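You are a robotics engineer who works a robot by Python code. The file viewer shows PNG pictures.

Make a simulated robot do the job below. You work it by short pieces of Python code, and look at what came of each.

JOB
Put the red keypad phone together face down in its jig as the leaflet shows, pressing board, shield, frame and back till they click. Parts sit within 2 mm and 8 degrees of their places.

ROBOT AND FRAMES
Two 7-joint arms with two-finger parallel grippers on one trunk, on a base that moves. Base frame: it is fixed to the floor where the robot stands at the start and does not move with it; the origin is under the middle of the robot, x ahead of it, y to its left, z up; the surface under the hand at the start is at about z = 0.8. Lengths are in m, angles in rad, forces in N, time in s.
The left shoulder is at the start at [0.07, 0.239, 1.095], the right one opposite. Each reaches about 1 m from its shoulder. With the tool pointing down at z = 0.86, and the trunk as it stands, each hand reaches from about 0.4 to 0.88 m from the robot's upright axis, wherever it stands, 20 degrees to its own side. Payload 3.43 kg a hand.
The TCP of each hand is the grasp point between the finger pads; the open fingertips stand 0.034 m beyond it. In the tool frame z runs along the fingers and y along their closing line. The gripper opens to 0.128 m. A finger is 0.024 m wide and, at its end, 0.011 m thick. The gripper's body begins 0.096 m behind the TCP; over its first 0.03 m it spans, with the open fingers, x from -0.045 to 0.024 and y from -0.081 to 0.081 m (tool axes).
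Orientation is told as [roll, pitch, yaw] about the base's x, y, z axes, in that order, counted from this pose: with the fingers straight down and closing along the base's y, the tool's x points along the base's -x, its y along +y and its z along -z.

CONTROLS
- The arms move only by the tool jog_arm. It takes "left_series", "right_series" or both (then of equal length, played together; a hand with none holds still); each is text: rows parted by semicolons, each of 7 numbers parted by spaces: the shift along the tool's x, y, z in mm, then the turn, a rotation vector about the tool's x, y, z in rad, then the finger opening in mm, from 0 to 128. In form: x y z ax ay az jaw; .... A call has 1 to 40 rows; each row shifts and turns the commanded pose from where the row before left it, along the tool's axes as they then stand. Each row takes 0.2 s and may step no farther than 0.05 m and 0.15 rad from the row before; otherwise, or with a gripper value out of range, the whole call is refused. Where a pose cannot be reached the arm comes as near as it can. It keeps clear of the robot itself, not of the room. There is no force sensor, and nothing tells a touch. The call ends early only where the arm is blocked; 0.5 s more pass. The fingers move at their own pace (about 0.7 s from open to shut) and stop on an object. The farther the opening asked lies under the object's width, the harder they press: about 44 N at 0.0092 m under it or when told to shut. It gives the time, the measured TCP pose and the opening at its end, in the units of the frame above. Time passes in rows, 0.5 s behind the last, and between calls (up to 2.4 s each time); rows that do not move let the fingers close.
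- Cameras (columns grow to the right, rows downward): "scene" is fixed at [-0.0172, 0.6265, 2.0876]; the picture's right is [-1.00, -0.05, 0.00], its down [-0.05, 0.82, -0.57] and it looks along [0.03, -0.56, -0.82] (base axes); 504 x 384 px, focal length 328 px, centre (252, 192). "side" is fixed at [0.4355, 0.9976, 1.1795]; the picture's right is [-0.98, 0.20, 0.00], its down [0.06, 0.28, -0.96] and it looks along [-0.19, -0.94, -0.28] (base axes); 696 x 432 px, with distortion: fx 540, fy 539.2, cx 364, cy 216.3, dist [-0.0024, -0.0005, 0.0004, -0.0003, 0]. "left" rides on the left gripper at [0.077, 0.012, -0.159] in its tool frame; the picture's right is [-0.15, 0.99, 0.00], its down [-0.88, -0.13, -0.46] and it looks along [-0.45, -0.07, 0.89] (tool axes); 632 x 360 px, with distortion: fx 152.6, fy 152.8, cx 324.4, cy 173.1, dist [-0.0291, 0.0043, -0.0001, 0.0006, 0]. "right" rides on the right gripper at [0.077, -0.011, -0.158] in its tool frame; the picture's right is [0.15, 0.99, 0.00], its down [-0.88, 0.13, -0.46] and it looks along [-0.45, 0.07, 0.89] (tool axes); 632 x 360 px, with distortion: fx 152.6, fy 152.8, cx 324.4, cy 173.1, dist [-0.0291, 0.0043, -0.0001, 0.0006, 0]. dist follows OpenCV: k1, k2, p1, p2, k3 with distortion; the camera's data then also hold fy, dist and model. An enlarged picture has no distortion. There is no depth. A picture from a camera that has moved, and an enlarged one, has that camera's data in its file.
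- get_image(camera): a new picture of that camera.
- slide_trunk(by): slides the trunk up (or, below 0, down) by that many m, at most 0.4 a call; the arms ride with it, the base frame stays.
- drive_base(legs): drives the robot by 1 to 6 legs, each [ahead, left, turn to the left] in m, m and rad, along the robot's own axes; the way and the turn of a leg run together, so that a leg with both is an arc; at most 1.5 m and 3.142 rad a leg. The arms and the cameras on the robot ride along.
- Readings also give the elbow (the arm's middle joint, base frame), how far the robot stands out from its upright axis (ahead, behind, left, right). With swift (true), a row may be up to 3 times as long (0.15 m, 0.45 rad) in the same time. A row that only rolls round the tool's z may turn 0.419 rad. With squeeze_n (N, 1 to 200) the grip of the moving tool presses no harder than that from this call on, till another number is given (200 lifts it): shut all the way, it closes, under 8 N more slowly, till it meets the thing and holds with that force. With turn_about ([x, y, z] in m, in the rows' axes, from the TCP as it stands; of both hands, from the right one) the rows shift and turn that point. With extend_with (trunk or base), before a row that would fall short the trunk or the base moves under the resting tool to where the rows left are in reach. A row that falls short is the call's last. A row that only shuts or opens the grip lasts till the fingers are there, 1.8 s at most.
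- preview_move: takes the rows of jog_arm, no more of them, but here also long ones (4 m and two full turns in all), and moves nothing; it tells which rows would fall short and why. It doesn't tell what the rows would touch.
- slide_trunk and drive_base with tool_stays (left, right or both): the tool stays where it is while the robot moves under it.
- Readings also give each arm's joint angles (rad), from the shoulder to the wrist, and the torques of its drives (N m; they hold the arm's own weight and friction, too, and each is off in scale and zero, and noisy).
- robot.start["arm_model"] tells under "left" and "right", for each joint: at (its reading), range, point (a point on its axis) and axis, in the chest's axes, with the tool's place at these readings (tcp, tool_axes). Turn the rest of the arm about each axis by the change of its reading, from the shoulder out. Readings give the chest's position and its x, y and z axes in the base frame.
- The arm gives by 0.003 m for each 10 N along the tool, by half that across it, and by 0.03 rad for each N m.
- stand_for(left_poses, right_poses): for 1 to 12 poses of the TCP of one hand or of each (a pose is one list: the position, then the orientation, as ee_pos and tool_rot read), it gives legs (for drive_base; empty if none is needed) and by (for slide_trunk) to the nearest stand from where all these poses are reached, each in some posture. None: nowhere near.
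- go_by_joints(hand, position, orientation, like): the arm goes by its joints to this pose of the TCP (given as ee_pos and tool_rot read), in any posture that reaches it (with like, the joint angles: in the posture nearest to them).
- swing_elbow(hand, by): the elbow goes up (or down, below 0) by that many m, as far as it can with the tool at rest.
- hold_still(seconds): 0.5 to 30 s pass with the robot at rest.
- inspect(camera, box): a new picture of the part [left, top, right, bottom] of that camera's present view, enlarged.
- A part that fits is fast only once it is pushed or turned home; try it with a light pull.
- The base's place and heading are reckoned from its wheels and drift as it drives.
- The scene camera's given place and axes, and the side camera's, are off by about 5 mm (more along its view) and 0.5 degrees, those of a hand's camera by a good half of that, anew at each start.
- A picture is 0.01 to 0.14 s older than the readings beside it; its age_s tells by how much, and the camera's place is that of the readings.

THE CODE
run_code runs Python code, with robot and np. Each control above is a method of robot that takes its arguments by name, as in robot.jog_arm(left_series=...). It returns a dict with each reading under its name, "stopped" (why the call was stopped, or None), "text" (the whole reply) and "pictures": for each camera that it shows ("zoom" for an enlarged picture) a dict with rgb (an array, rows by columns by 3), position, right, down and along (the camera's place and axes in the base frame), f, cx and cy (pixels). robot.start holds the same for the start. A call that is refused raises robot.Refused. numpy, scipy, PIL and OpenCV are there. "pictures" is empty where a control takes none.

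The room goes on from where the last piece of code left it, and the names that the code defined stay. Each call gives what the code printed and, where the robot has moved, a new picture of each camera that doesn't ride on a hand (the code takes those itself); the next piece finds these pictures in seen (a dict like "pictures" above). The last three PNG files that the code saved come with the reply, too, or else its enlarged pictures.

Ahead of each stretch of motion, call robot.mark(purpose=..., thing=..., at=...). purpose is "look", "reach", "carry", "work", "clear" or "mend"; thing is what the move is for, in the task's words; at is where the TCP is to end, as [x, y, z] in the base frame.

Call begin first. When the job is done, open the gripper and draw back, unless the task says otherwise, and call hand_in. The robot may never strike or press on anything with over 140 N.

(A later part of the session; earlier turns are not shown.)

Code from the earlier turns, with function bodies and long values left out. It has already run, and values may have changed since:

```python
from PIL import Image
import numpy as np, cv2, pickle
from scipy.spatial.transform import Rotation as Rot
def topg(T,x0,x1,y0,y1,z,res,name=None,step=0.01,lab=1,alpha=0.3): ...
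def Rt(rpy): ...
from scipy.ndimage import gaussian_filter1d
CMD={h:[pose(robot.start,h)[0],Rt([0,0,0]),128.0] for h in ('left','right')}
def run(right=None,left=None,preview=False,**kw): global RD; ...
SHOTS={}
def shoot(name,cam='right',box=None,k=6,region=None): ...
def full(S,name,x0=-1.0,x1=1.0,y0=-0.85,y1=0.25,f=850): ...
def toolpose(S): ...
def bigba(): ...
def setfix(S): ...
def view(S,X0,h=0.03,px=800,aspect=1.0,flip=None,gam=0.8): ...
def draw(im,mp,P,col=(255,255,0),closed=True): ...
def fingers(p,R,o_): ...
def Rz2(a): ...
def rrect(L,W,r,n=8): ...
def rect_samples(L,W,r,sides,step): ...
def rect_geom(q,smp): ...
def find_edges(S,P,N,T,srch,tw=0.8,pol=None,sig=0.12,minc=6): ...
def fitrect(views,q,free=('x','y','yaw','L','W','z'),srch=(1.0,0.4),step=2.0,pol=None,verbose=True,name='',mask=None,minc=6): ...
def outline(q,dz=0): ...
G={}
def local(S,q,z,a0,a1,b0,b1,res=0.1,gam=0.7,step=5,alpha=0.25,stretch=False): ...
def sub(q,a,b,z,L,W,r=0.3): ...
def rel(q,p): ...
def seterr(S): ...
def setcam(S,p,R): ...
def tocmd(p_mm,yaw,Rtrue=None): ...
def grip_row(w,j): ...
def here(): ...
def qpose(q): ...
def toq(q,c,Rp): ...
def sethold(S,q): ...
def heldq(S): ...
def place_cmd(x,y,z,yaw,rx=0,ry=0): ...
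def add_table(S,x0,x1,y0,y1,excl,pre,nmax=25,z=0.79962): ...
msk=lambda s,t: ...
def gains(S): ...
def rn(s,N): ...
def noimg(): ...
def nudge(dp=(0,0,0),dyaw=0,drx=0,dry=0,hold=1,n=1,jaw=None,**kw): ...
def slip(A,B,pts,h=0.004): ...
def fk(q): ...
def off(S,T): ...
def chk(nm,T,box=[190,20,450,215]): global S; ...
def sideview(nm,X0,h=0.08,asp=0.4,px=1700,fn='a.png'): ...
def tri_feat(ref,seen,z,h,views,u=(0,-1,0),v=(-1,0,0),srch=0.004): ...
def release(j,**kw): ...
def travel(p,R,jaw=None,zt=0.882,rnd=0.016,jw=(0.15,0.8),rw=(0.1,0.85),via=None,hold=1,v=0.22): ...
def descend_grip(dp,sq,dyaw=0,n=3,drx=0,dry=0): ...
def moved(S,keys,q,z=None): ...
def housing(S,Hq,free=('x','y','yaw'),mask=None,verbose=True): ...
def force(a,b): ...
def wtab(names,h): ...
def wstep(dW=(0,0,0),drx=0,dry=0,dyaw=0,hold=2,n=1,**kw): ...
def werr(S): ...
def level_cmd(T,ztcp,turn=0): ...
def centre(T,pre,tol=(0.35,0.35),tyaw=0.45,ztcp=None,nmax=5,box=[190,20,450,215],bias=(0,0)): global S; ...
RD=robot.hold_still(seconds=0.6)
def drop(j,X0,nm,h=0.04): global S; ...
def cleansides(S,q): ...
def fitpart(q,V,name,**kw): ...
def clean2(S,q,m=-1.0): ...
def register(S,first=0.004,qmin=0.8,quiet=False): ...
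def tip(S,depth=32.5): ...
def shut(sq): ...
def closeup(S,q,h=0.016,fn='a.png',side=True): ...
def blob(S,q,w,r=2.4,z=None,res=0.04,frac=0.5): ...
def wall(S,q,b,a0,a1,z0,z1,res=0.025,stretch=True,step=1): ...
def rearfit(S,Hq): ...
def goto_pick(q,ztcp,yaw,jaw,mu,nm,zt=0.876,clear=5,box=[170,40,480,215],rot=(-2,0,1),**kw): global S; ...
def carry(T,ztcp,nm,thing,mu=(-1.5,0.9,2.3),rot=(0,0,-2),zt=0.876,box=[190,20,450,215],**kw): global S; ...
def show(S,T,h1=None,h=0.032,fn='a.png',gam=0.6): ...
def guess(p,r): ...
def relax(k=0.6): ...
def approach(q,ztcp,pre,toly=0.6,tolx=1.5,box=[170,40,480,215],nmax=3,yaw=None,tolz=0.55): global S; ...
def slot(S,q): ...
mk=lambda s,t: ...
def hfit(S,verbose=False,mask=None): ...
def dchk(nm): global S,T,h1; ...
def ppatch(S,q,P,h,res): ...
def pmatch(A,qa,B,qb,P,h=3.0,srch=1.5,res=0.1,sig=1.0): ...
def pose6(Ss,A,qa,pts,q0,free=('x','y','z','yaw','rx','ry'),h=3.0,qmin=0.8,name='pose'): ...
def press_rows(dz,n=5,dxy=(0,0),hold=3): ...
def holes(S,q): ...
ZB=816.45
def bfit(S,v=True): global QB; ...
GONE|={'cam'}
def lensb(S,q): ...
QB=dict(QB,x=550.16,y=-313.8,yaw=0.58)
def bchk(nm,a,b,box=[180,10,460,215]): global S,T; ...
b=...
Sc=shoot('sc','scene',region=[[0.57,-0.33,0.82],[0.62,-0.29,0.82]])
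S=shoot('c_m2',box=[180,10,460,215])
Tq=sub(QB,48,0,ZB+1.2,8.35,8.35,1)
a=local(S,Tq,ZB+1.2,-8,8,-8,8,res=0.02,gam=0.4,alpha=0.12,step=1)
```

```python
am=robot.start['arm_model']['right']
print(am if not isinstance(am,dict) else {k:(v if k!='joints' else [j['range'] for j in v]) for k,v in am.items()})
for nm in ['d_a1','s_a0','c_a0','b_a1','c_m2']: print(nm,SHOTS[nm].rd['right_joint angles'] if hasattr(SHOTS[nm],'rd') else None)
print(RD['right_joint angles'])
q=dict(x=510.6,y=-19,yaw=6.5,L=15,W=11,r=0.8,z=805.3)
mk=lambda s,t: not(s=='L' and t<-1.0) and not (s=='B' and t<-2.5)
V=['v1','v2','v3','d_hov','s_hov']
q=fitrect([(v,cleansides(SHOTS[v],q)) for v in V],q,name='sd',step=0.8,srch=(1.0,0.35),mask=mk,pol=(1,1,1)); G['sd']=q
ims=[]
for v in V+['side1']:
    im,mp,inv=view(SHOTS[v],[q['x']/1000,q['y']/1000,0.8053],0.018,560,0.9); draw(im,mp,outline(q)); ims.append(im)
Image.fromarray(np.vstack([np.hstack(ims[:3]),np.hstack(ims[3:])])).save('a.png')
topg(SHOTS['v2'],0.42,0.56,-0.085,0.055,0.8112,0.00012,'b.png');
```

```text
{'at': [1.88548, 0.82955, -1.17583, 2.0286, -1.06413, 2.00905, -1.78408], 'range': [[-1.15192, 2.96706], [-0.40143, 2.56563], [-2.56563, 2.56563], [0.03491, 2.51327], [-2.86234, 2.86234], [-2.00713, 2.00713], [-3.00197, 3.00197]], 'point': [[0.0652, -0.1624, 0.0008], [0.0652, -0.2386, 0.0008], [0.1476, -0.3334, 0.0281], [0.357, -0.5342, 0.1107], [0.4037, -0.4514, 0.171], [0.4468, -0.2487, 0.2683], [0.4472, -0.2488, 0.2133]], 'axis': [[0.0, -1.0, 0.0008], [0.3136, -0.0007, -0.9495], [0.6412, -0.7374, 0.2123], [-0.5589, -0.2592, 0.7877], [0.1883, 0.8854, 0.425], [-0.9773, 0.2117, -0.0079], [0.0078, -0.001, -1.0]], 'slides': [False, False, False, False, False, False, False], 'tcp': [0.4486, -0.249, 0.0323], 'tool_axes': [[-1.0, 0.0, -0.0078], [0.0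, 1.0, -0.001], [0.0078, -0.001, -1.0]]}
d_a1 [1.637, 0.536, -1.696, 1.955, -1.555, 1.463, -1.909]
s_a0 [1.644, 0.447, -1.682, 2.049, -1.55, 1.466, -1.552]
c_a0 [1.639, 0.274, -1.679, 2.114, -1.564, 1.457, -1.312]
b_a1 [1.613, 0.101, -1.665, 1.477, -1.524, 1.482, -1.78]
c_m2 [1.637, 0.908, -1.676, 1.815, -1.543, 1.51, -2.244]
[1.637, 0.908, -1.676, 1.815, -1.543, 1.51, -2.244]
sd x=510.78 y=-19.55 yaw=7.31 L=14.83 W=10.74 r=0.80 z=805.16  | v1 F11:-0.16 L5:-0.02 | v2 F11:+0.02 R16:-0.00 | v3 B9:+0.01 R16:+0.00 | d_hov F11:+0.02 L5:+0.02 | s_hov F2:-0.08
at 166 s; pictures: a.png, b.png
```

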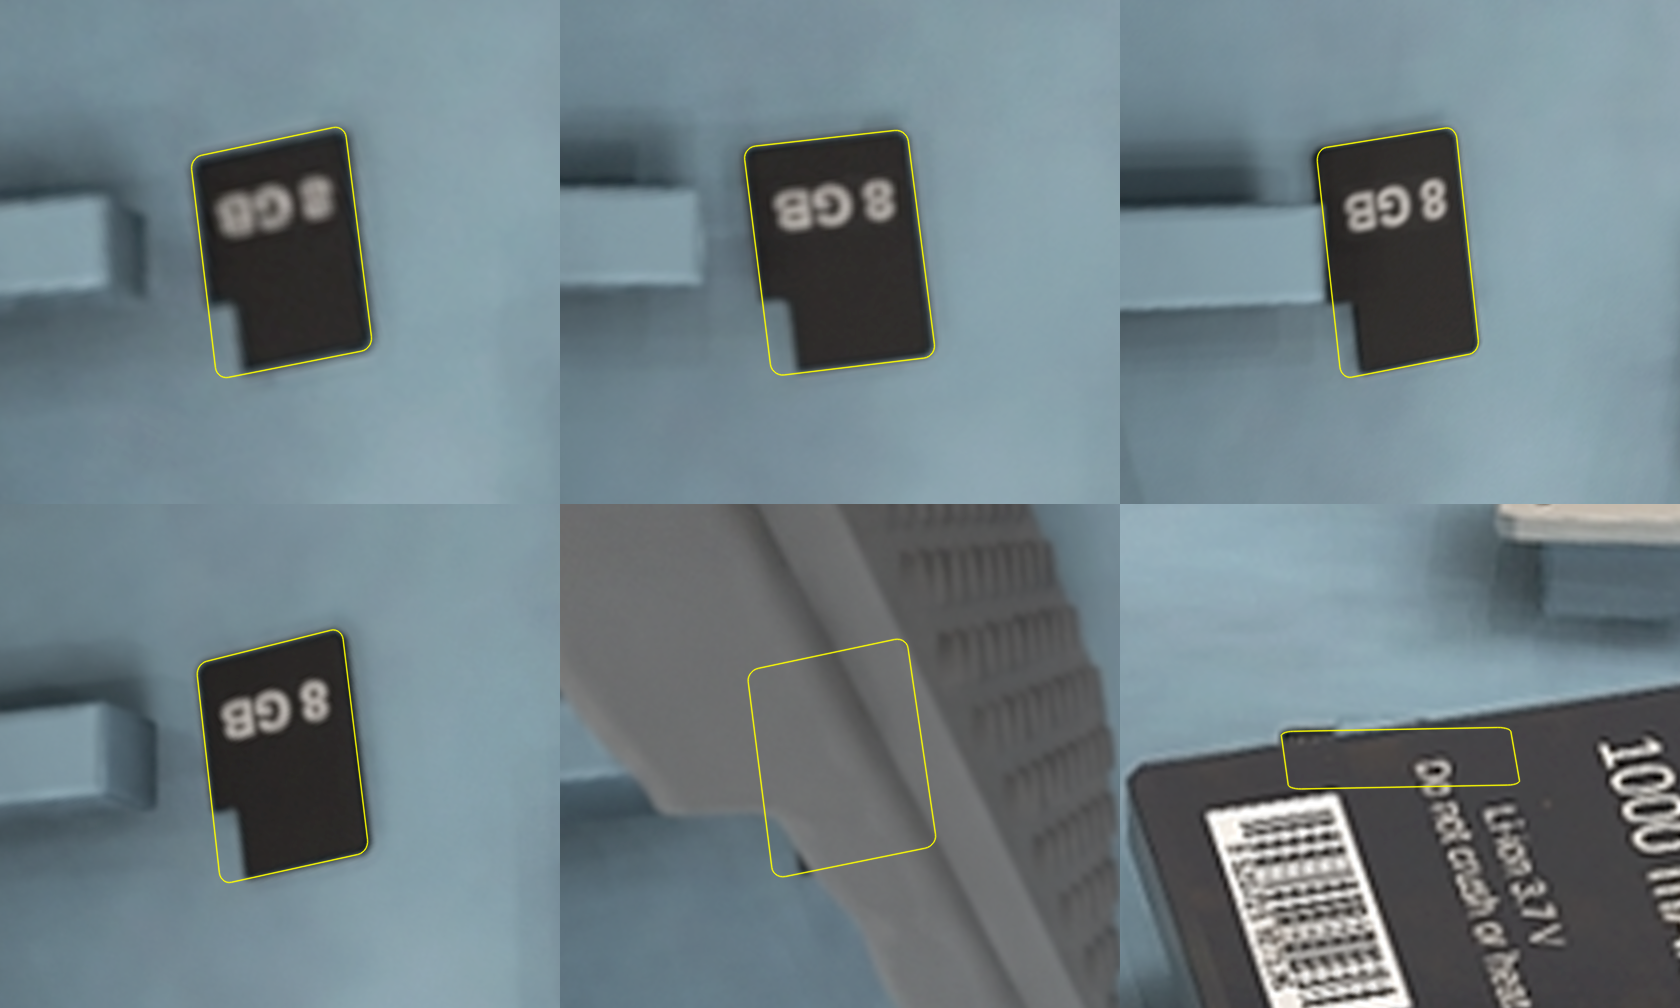

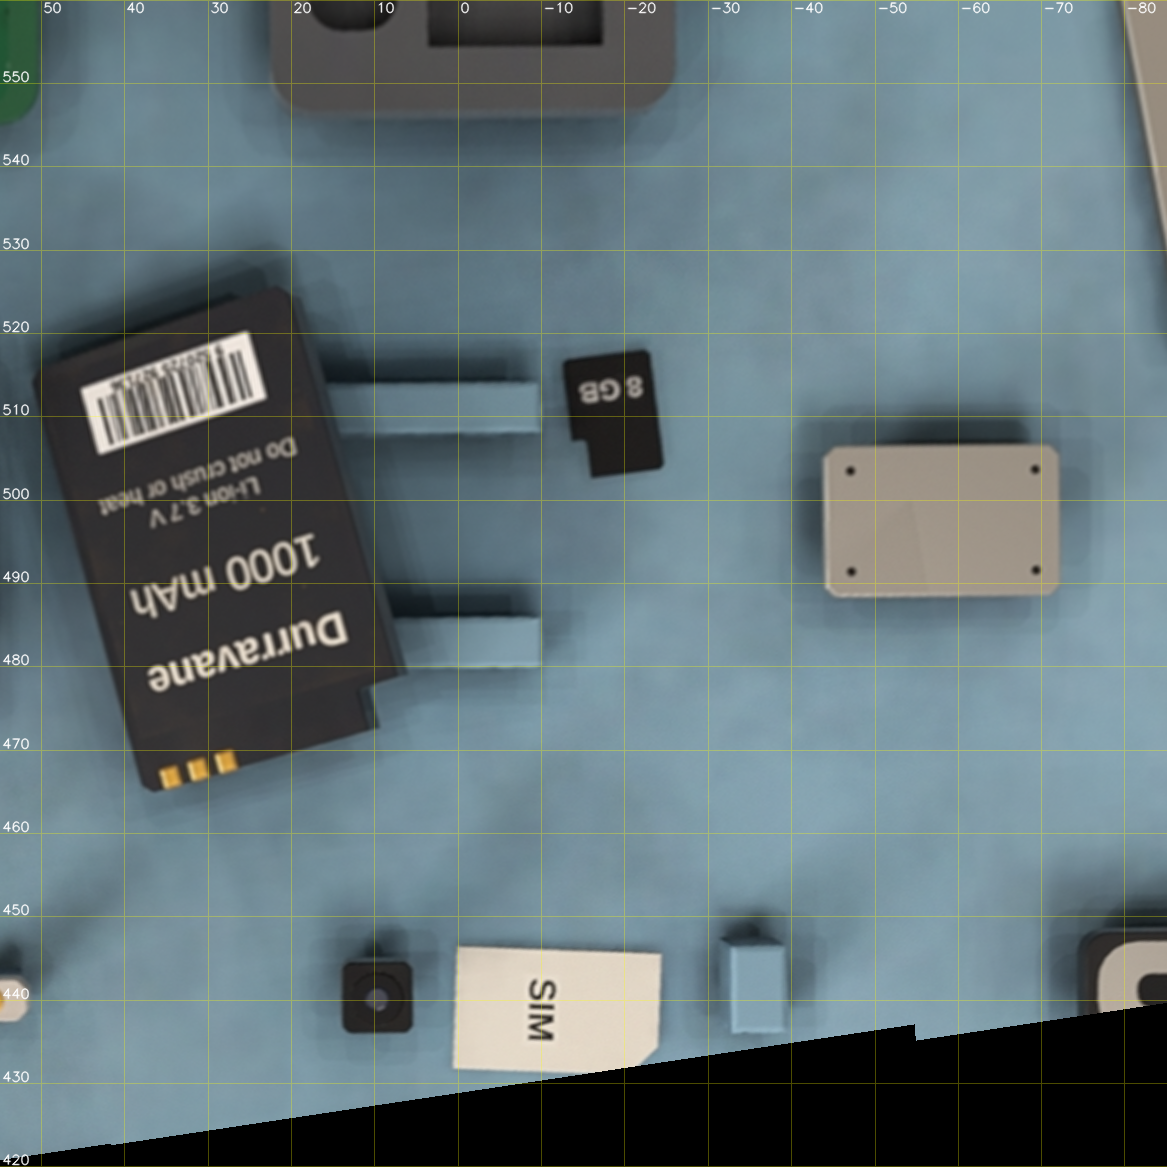

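```python
from scipy.spatial.transform import Slerp
def travel2(p,R,turn,jaw=None,zt=0.876,rnd=0.016,v=0.22,jw=(0.15,0.8),via=None,start=None,lead=2,tail=3):
    """like travel, with the turn (deg, about the upright) spread evenly over the way"""
    p0,R0,j0=start or CMD['right']; j1=j0 if jaw is None else jaw
    P=np.array([p0,[p0[0],p0[1],zt]]+(via or [])+[[p[0],p[1],zt],p],float)
    seg=np.linalg.norm(np.diff(P,axis=0),axis=1); L=seg.sum(); s=np.r_[0,np.cumsum(seg)]; M=600
    Q=np.stack([np.interp(np.linspace(0,L,M),s,P[:,i]) for i in range(3)],1); pad=M-1
    E=np.vstack([2*Q[0]-Q[pad:0:-1],Q,2*Q[-1]-Q[-2:-pad-2:-1]]); Q=gaussian_filter1d(E,min(rnd/L*M,M/5),axis=0)[pad:pad+M]
    d=np.radians(turn); rest=Rot.from_matrix(Rz2(-d)@R@R0.T).as_rotvec()
    for n in range(6,37):
        u=np.arange(1,n+1)/n; w=0.75*(0.5-0.5*np.cos(np.pi*u))+0.25*u; w=0.7*w+0.3*(1-(1-u)**3)
        ps=np.stack([np.interp(w,np.linspace(0,1,M),Q[:,i]) for i in range(3)],1)
        sp=np.ones(n); sp[:lead]=0; sp[lead]=0.5; sp[n-tail:]=0; sp[n-tail-1]=0.5
        if sp.sum()<=0: continue
        a=np.cumsum(sp)/sp.sum(); b=np.clip((w-jw[0])/(jw[1]-jw[0]),0,1)
        Rs=[Rz2(d*x)@Rot.from_rotvec(rest*x).as_matrix()@R0 for x in a]
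        st=np.linalg.norm(np.diff(np.vstack([p0,ps]),axis=0),axis=1).max()
        an=max(np.linalg.norm(Rot.from_matrix(A.T@B).as_rotvec()) for A,B in zip([R0]+Rs[:-1],Rs))
        if st<=min(v*0.2,0.049) and an<=0.149: break
    else: raise ValueError('too long')
    return [(ps[i],Rs[i],j0+(j1-j0)*b[i]) for i in range(n)]
def pv(poses):
    """preview of long rows through (p, yaw deg) poses"""
    w=[(np.array(p)/1000,Rt([0,0,np.radians(y)]),20) for p,y in poses]
    print(run(right=w,preview=True)[:700])
pv([((596,-313,876),0),((511,-20,876),-83),((511,-20,838),-83),((511,-20,876),-83),((520,-120,876),-145),((530,-220,876),-205),((538,-322,876),-269.5),((538,-322,851),-269.5)])
q=dict(x=438.6,y=-12,yaw=-91.5,L=25,W=15,r=0.4,z=805.25)
mk=lambda s,t: abs(t)<(3.5 if s in 'FB' else 8.5)
V=['v1','v2','m_hov','m_a1','s_hov','s_a0']
q=fitrect([(v,cleansides(SHOTS[v],q)) for v in V],q,name='ws',step=0.8,srch=(1.0,0.35),mask=mk,pol=(-1,-1,-1)); G['ws']=q
ims=[]
for v in V:
    im,mp,inv=view(SHOTS[v],[q['x']/1000,q['y']/1000,0.8053],0.022,560,0.9); draw(im,mp,outline(q)); ims.append(im)
Image.fromarray(np.vstack([np.hstack(ims[:3]),np.hstack(ims[3:])])).save('a.png')
sideview('sd',[0.59,-0.314,0.817],h=0.03,fn='b.png');
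```

```text
every row is in reach
ws x=437.54 y=-12.61 yaw=-92.17 L=25.02 W=15.05 r=0.40 z=805.15  | v1 B9:+0.00 L22:-0.05 R22:+0.03 | v2 F9:-0.00 R10:-0.07 | m_hov F9:+0.00 L22:-0.00 | m_a1 F9:+0.00 L22:-0.00 | s_hov B9:-0.01 L22:+0.02 | s_a0 B9:+0.00 L22:+0.02
at 166 s; pictures: scene, side, a.png, b.png
```

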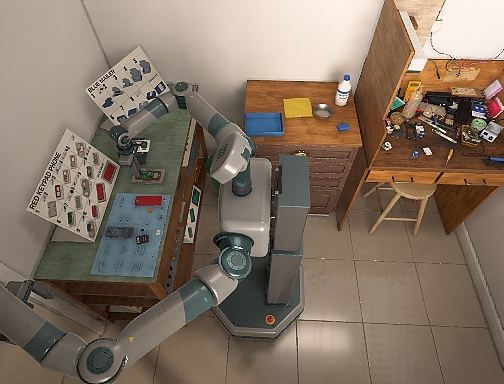

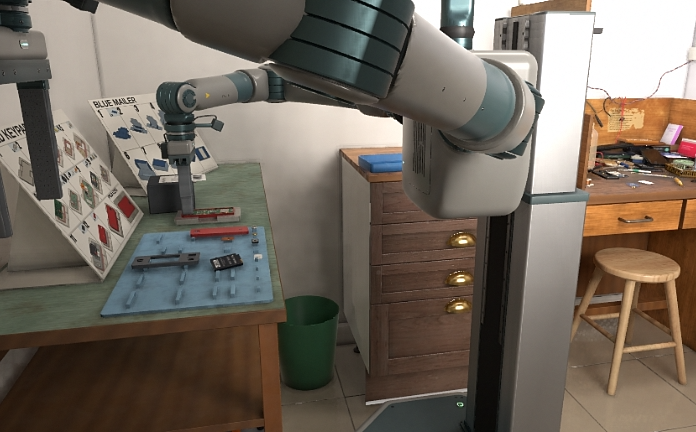

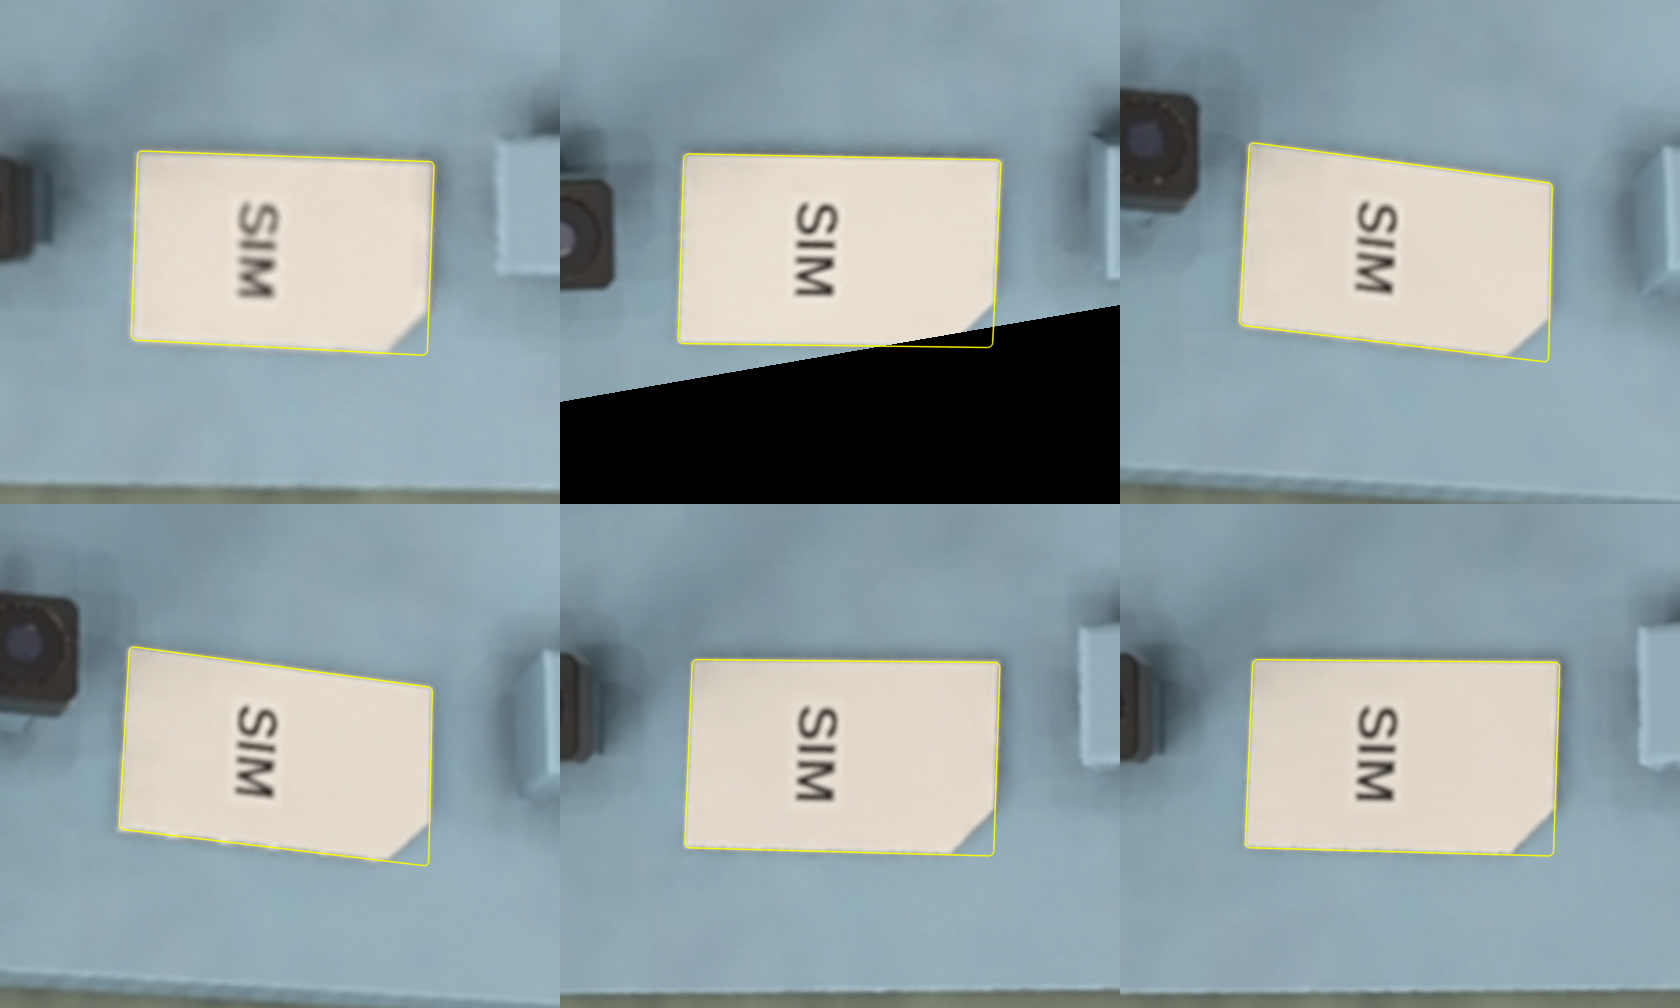

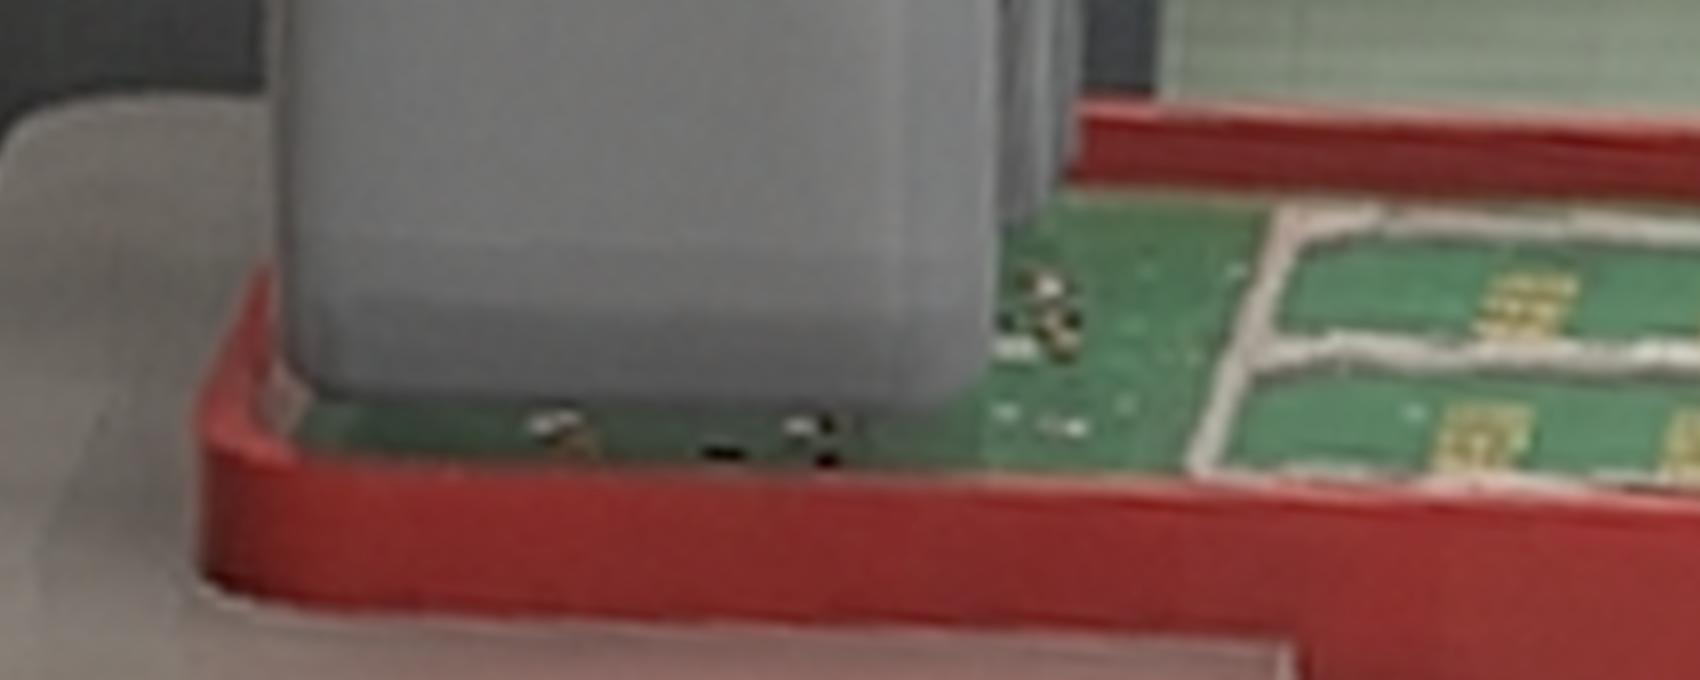

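```python
YAW=[0.4]
def goto2(q,ztcp,yaw,jaw,mu,nm,zt=0.876,box=[170,40,480,215],rot=(0,0,0),**kw):
    global S
    guess(mu,rot); p,R=tocmd([q['x'],q['y'],ztcp],yaw)
    w=travel2(p+[0,0,0.003],R,yaw-YAW[0],jaw=jaw,zt=zt,**kw); w=w+[(p,R,w[-1][2])]*4
    run(right=w); YAW[0]=yaw; S=shoot(nm,box=box); register(S,0.005)
def fing(S,im,mp,z=None):
    p,R=toolpose(S); o=RD['right_opening']/2
    for s in (1,-1):
        P=np.array([[x,s*y,0.0345] for x,y in ((-.012,o),(.012,o),(.012,o+.011),(-.012,o+.011))])@R.T+p
        if z: P[:,2]=z/1000
        draw(im,mp,P,(255,0,255))
q=G['sd']; g=sub(q,0,-2.5,q['z'],1,1)
robot.mark(purpose='reach',thing='SD card',at=[g['x']/1000,g['y']/1000,0.839])
goto2(g,847.5,q['yaw']-90,21,(-0.6,1.3,1.7),'x_hov')
print(tip(S),RD['right_joint angles'])
im,mp,inv=view(S,[0.510,-0.02,0.805],0.04,1100,0.9); draw(im,mp,outline(q)); fing(S,im,mp,804.4); Image.fromarray(im).save('a.png')
sideview('sd',[0.59,-0.314,0.817],h=0.03,fn='b.png');
```

```text
t=170.0 n=20 cmd [511.7  -23.33 845.8 ] read-cmd [-1.    1.83  1.8 ] rot [-2.6  4.7  0.3] open 21.1 stopped None
x_hov n 10 median 0.055 bad [] edges {'rd2': (9, 0.12), 'rh1': (2, 0.04), 'mat': (34, 0.03), 'pw': (4, 0.13), 'rd1': (9, 0.07), 'rk1': (13, 0.06), 'rk2': (13, 0.18)}
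x_hov tool [511.06 -21.96 847.45] rpy deg [ -0.26  -0.24 -82.59] err [-0.64  1.37  1.65] [-4.7  4.   1.8]
(array([510.9275, -22.1138, 814.953 ]), np.float64(847.4523482551408)) [1.677, 0.353, -1.721, 1.957, -1.518, 1.429, -0.106]
at 170 s; pictures: scene, side, a.png, b.png
```

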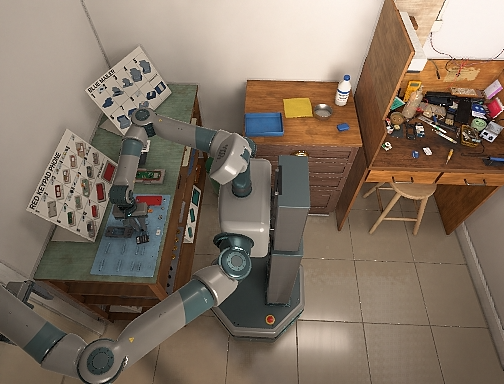

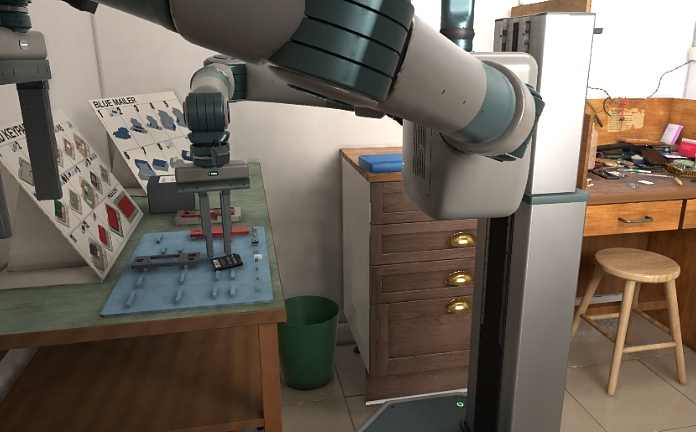

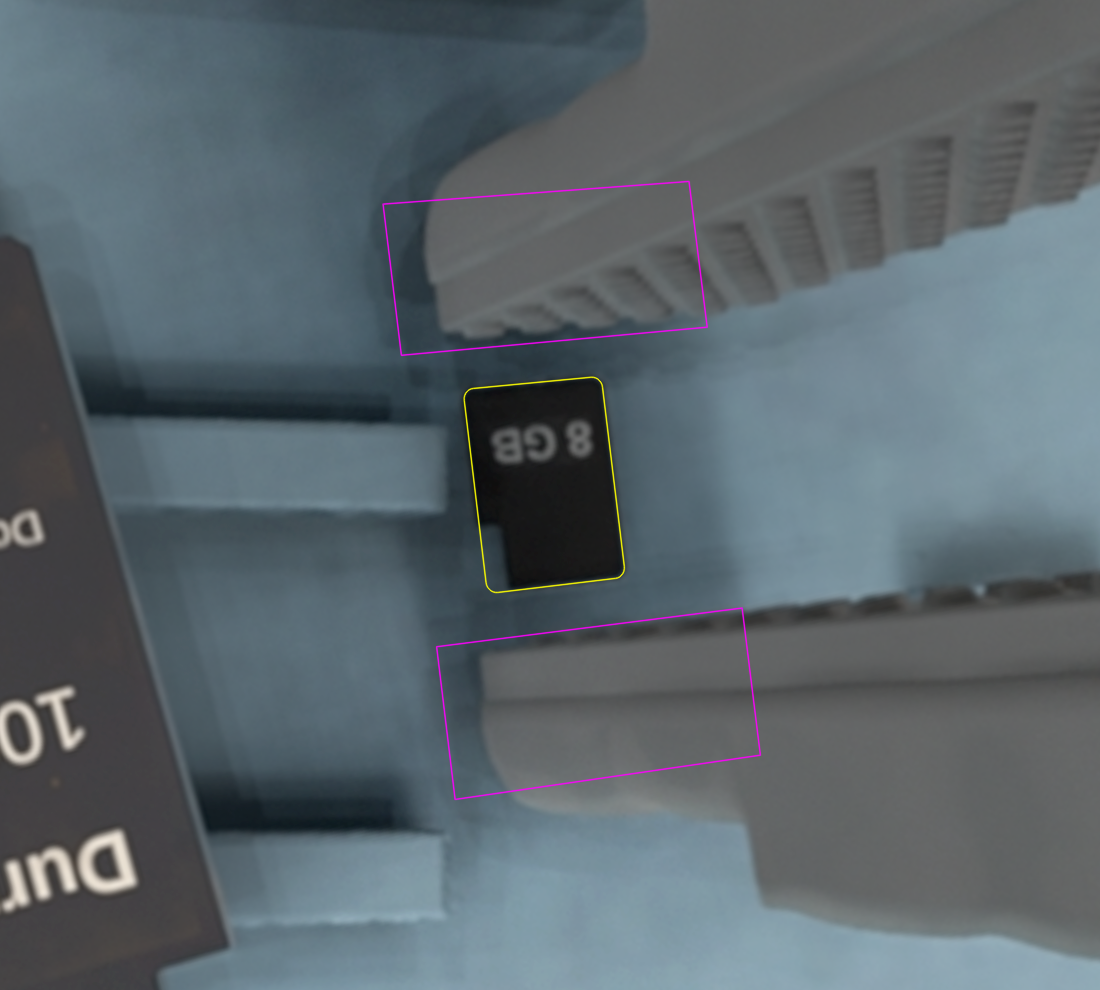

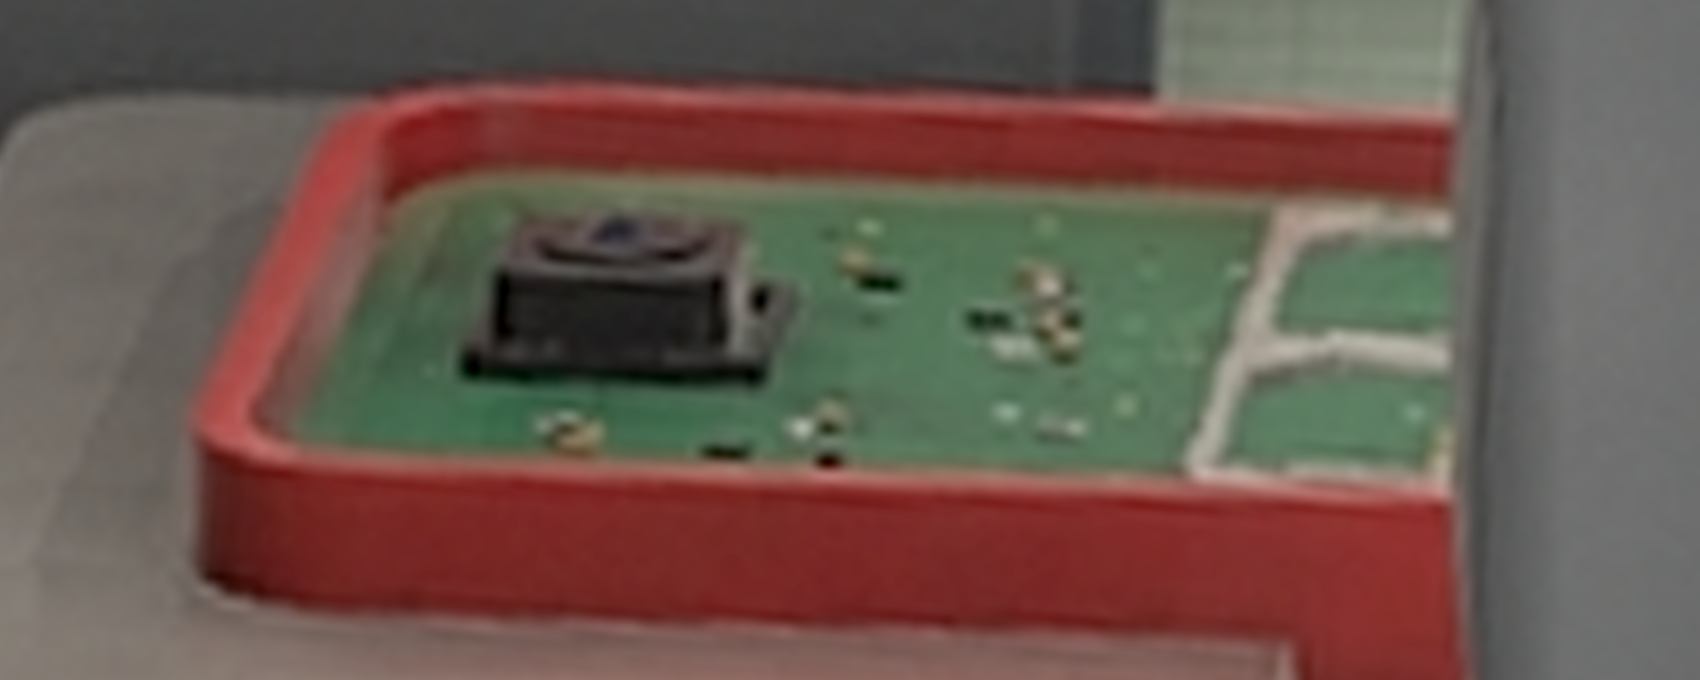

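```python
RD0=RD
run(right=press_rows(-9.3,n=4,dxy=(0.1,0)))
print(force(RD0,RD))
S=shoot('x_a0'); register(S,0.003); print(tip(S))
im,mp,inv=view(S,[0.510,-0.02,0.805],0.03,1100,0.9); draw(im,mp,outline(q)); fing(S,im,mp); Image.fromarray(im).save('a.png')
```

```text
t=171.5 n=7 cmd [511.8  -23.33 836.5 ] read-cmd [-2.5   2.23  3.1 ] rot [-2.6  4.7  0.3] open 21.0 stopped None
[-0.8 -0.9  2.5]
x_a0 n 10 median 0.052 bad [] edges {'rd2': (7, 0.14), 'rh1': (2, 0.02), 'mat': (31, 0.04), 'pw': (6, 0.19), 'rd1': (7, 0.11), 'rk1': (13, 0.03), 'rk2': (13, 0.14)}
x_a0 tool [510.28 -21.4  839.28] rpy deg [ -0.22  -0.26 -82.61] err [-1.52  1.92  2.78] [-5.   3.2  1.4]
(array([510.1717, -21.5636, 806.778 ]), np.float64(839.2774453442145))
at 172 s; pictures: scene, side, a.png
```

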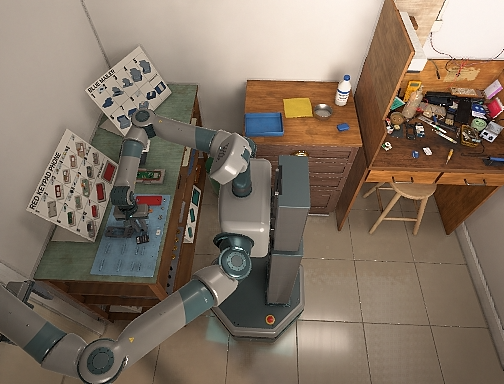

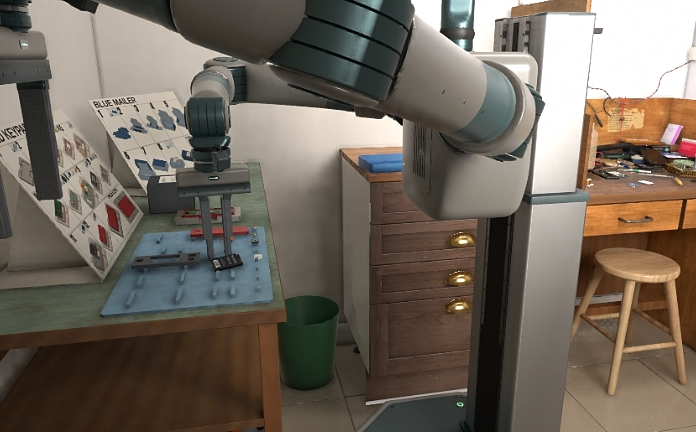

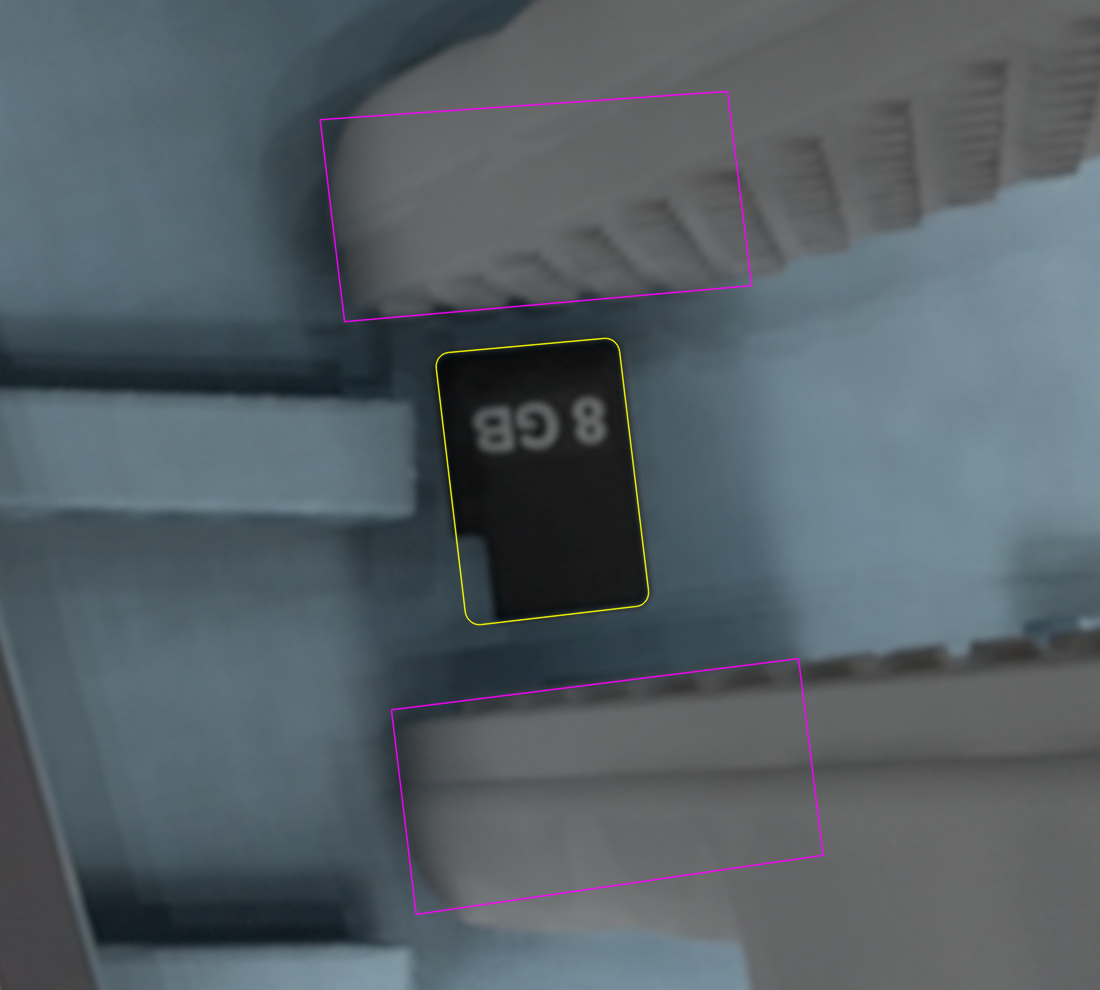

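```python
GONE|={'sd'}
def sdfit(S,q,free=('x','y','yaw'),sides='LR',v=True):
    return fitrect([(S,sides)],q,free=free,step=0.6,srch=(0.9,0.35),mask=lambda s,t: not(s=='L' and t>1.5),pol=(1,1,1),name='sd',verbose=v,minc=3)
XREF=(SHOTS['x_a0'],dict(q))
shut(2.5)
S=shoot('x_grip'); register(S,0.003); print(tip(S),force(RD0,RD))
XP=[(3.5,2.5,0),(3.5,-2.5,0),(3.5,0,0),(-3,4,0)]
c,z=tip(S,34.2); q0=sub(q,-0.8,0,q['z'],q['L'],q['W'],0.8)
try: qg=pose6(S,*XREF,XP,q0,free=('x','y','yaw'),h=2.0,qmin=0.7); print(rel(q,qg))
except Exception as e: print(e); qg=q0
im,mp,inv=view(S,[0.510,-0.02,0.805],0.02,1000,0.9,gam=0.6); draw(im,mp,outline(qg)); Image.fromarray(im).save('a.png')
```

```text
t=172.9 n=1 cmd [511.8  -23.33 836.5 ] read-cmd [-2.    1.43  2.1 ] rot [-1.2  1.9  0.3] open 0.4 stopped None
x_grip n 9 median 0.066 bad ['ws', 'L0.02_0.00'] edges {'rh1': (1, 0.08), 'mat': (17, 0.02), 'pw': (6, 0.25), 'rk1': (12, 0.08), 'rk2': (13, 0.19)}
x_grip tool [512.97 -22.34 838.59] rpy deg [ -0.32  -0.01 -82.81] err [1.17 0.99 2.09] [-0.8  5.5 -2. ]
(array([512.7895, -22.3664, 806.092 ]), np.float64(838.5915474837725)) [ 1.7 -0.7  2.8]
need at least one array to concatenate
at 181 s; pictures: scene, side, a.png
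```

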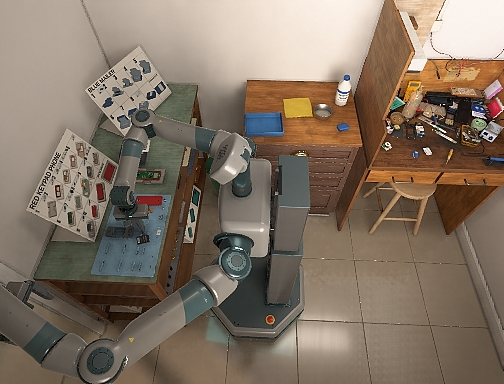

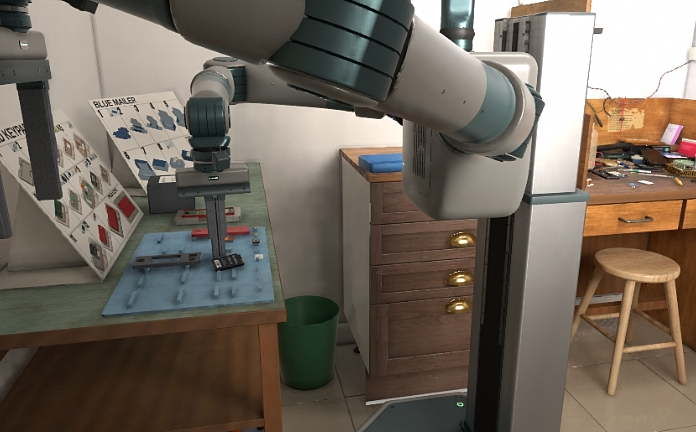

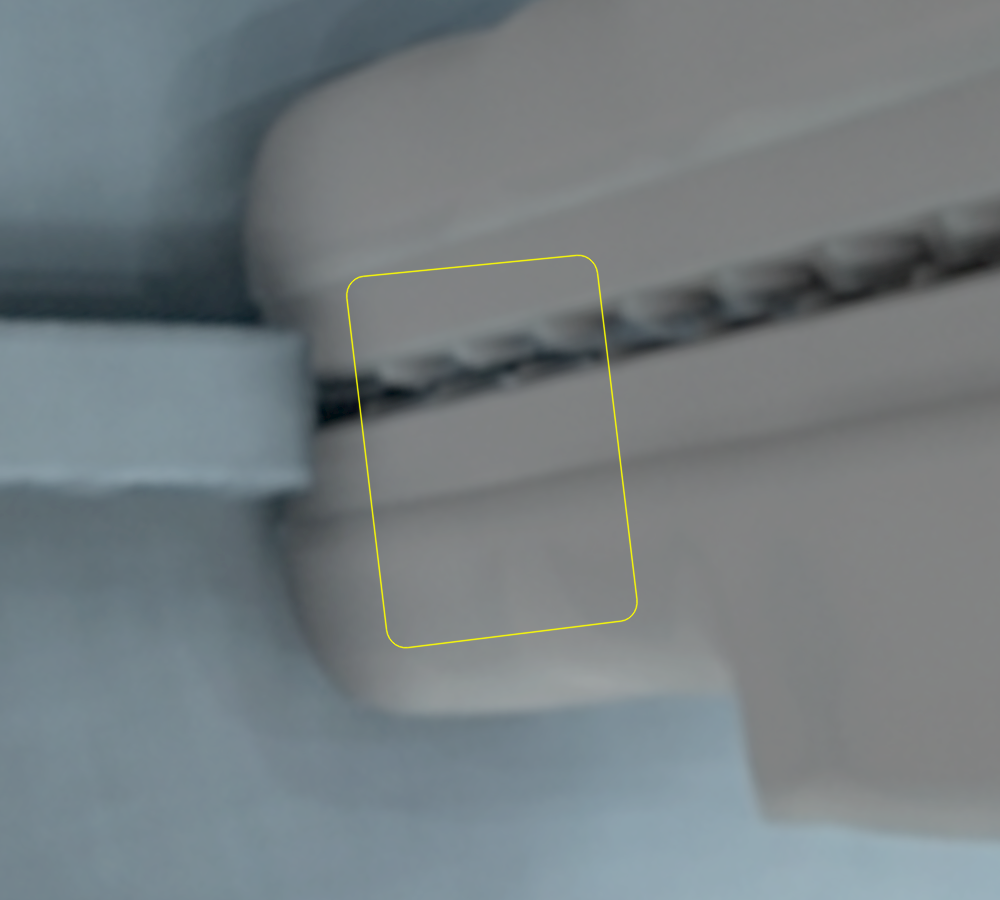

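```python
S=shoot('x_g2',box=[120,10,540,260]); register(S,0.005)
full(S,'a.png',f=800)
sideview('sd',[0.51,-0.02,0.81],h=0.09,asp=0.55,fn='b.png')
p,R=toolpose(S); X0=p+R[:,2]*0.028+R[:,0]*0.0
im,mp,inv=view(S,X0,0.025,1400,0.5,gam=0.5); Image.fromarray(im).save('c.png')
print(RD['text'])
```

```text
x_g2 n 11 median 0.109 bad ['ws', 'L0.02_0.00', 'L0.07_0.00'] edges {'rh1': (9, 0.05), 'mat': (19, 0.02), 'pw': (6, 0.15), 'rk1': (12, 0.06), 'rk2': (13, 0.15)}
x_g2 tool [512.99 -22.26 838.73] rpy deg [ -0.34  -0.12 -82.81] err [1.2  1.06 2.23] [-2.8  5.7 -2. ]
t: 172.9
left_ee_pos: [0.6587, 0.4209, 1.0613]
left_tool_rot: [0.001, 0.001, 0.0]
left_opening: 0.1281
left_joint angles: [1.93, 0.859, -1.6, 1.326, 1.742, -1.861, 0.49]
left_joint torques: [21.06, -6.47, 9.28, 0.63, 0.32, -0.38, -0.19]
left_elbow: [0.3559, 0.5424, 1.1999]
right_ee_pos: [0.5098, -0.0219, 0.8386]
right_tool_rot: [-0.002, -0.001, -1.443]
right_opening: 0.0004
right_joint angles: [1.665, 0.351, -1.73, 1.958, -1.539, 1.422, -0.099]
right_joint torques: [24.51, 0.04, 8.93, 0.07, 0.45, -0.15, -0.1]
right_elbow: [0.4814, -0.3554, 1.1271]
right joints allow a turn about the tool's z of: [3.142, -2.793]
trunk travel left (down, up): [-0.575, 0.365]
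robot x, y, heading: [-0.0008, 0.0022, 0.004]
stands out: [0.712, 0.299, 0.615, 0.421]
chest position: [0.004, 0.0002, 1.0922]
chest axes: [[1.0, -0.0001, -0.0043], [0.0001, 1.0, -0.0012], [0.0043, 0.0012, 1.0]]
at 200 s; pictures: a.png, b.png, c.png
```

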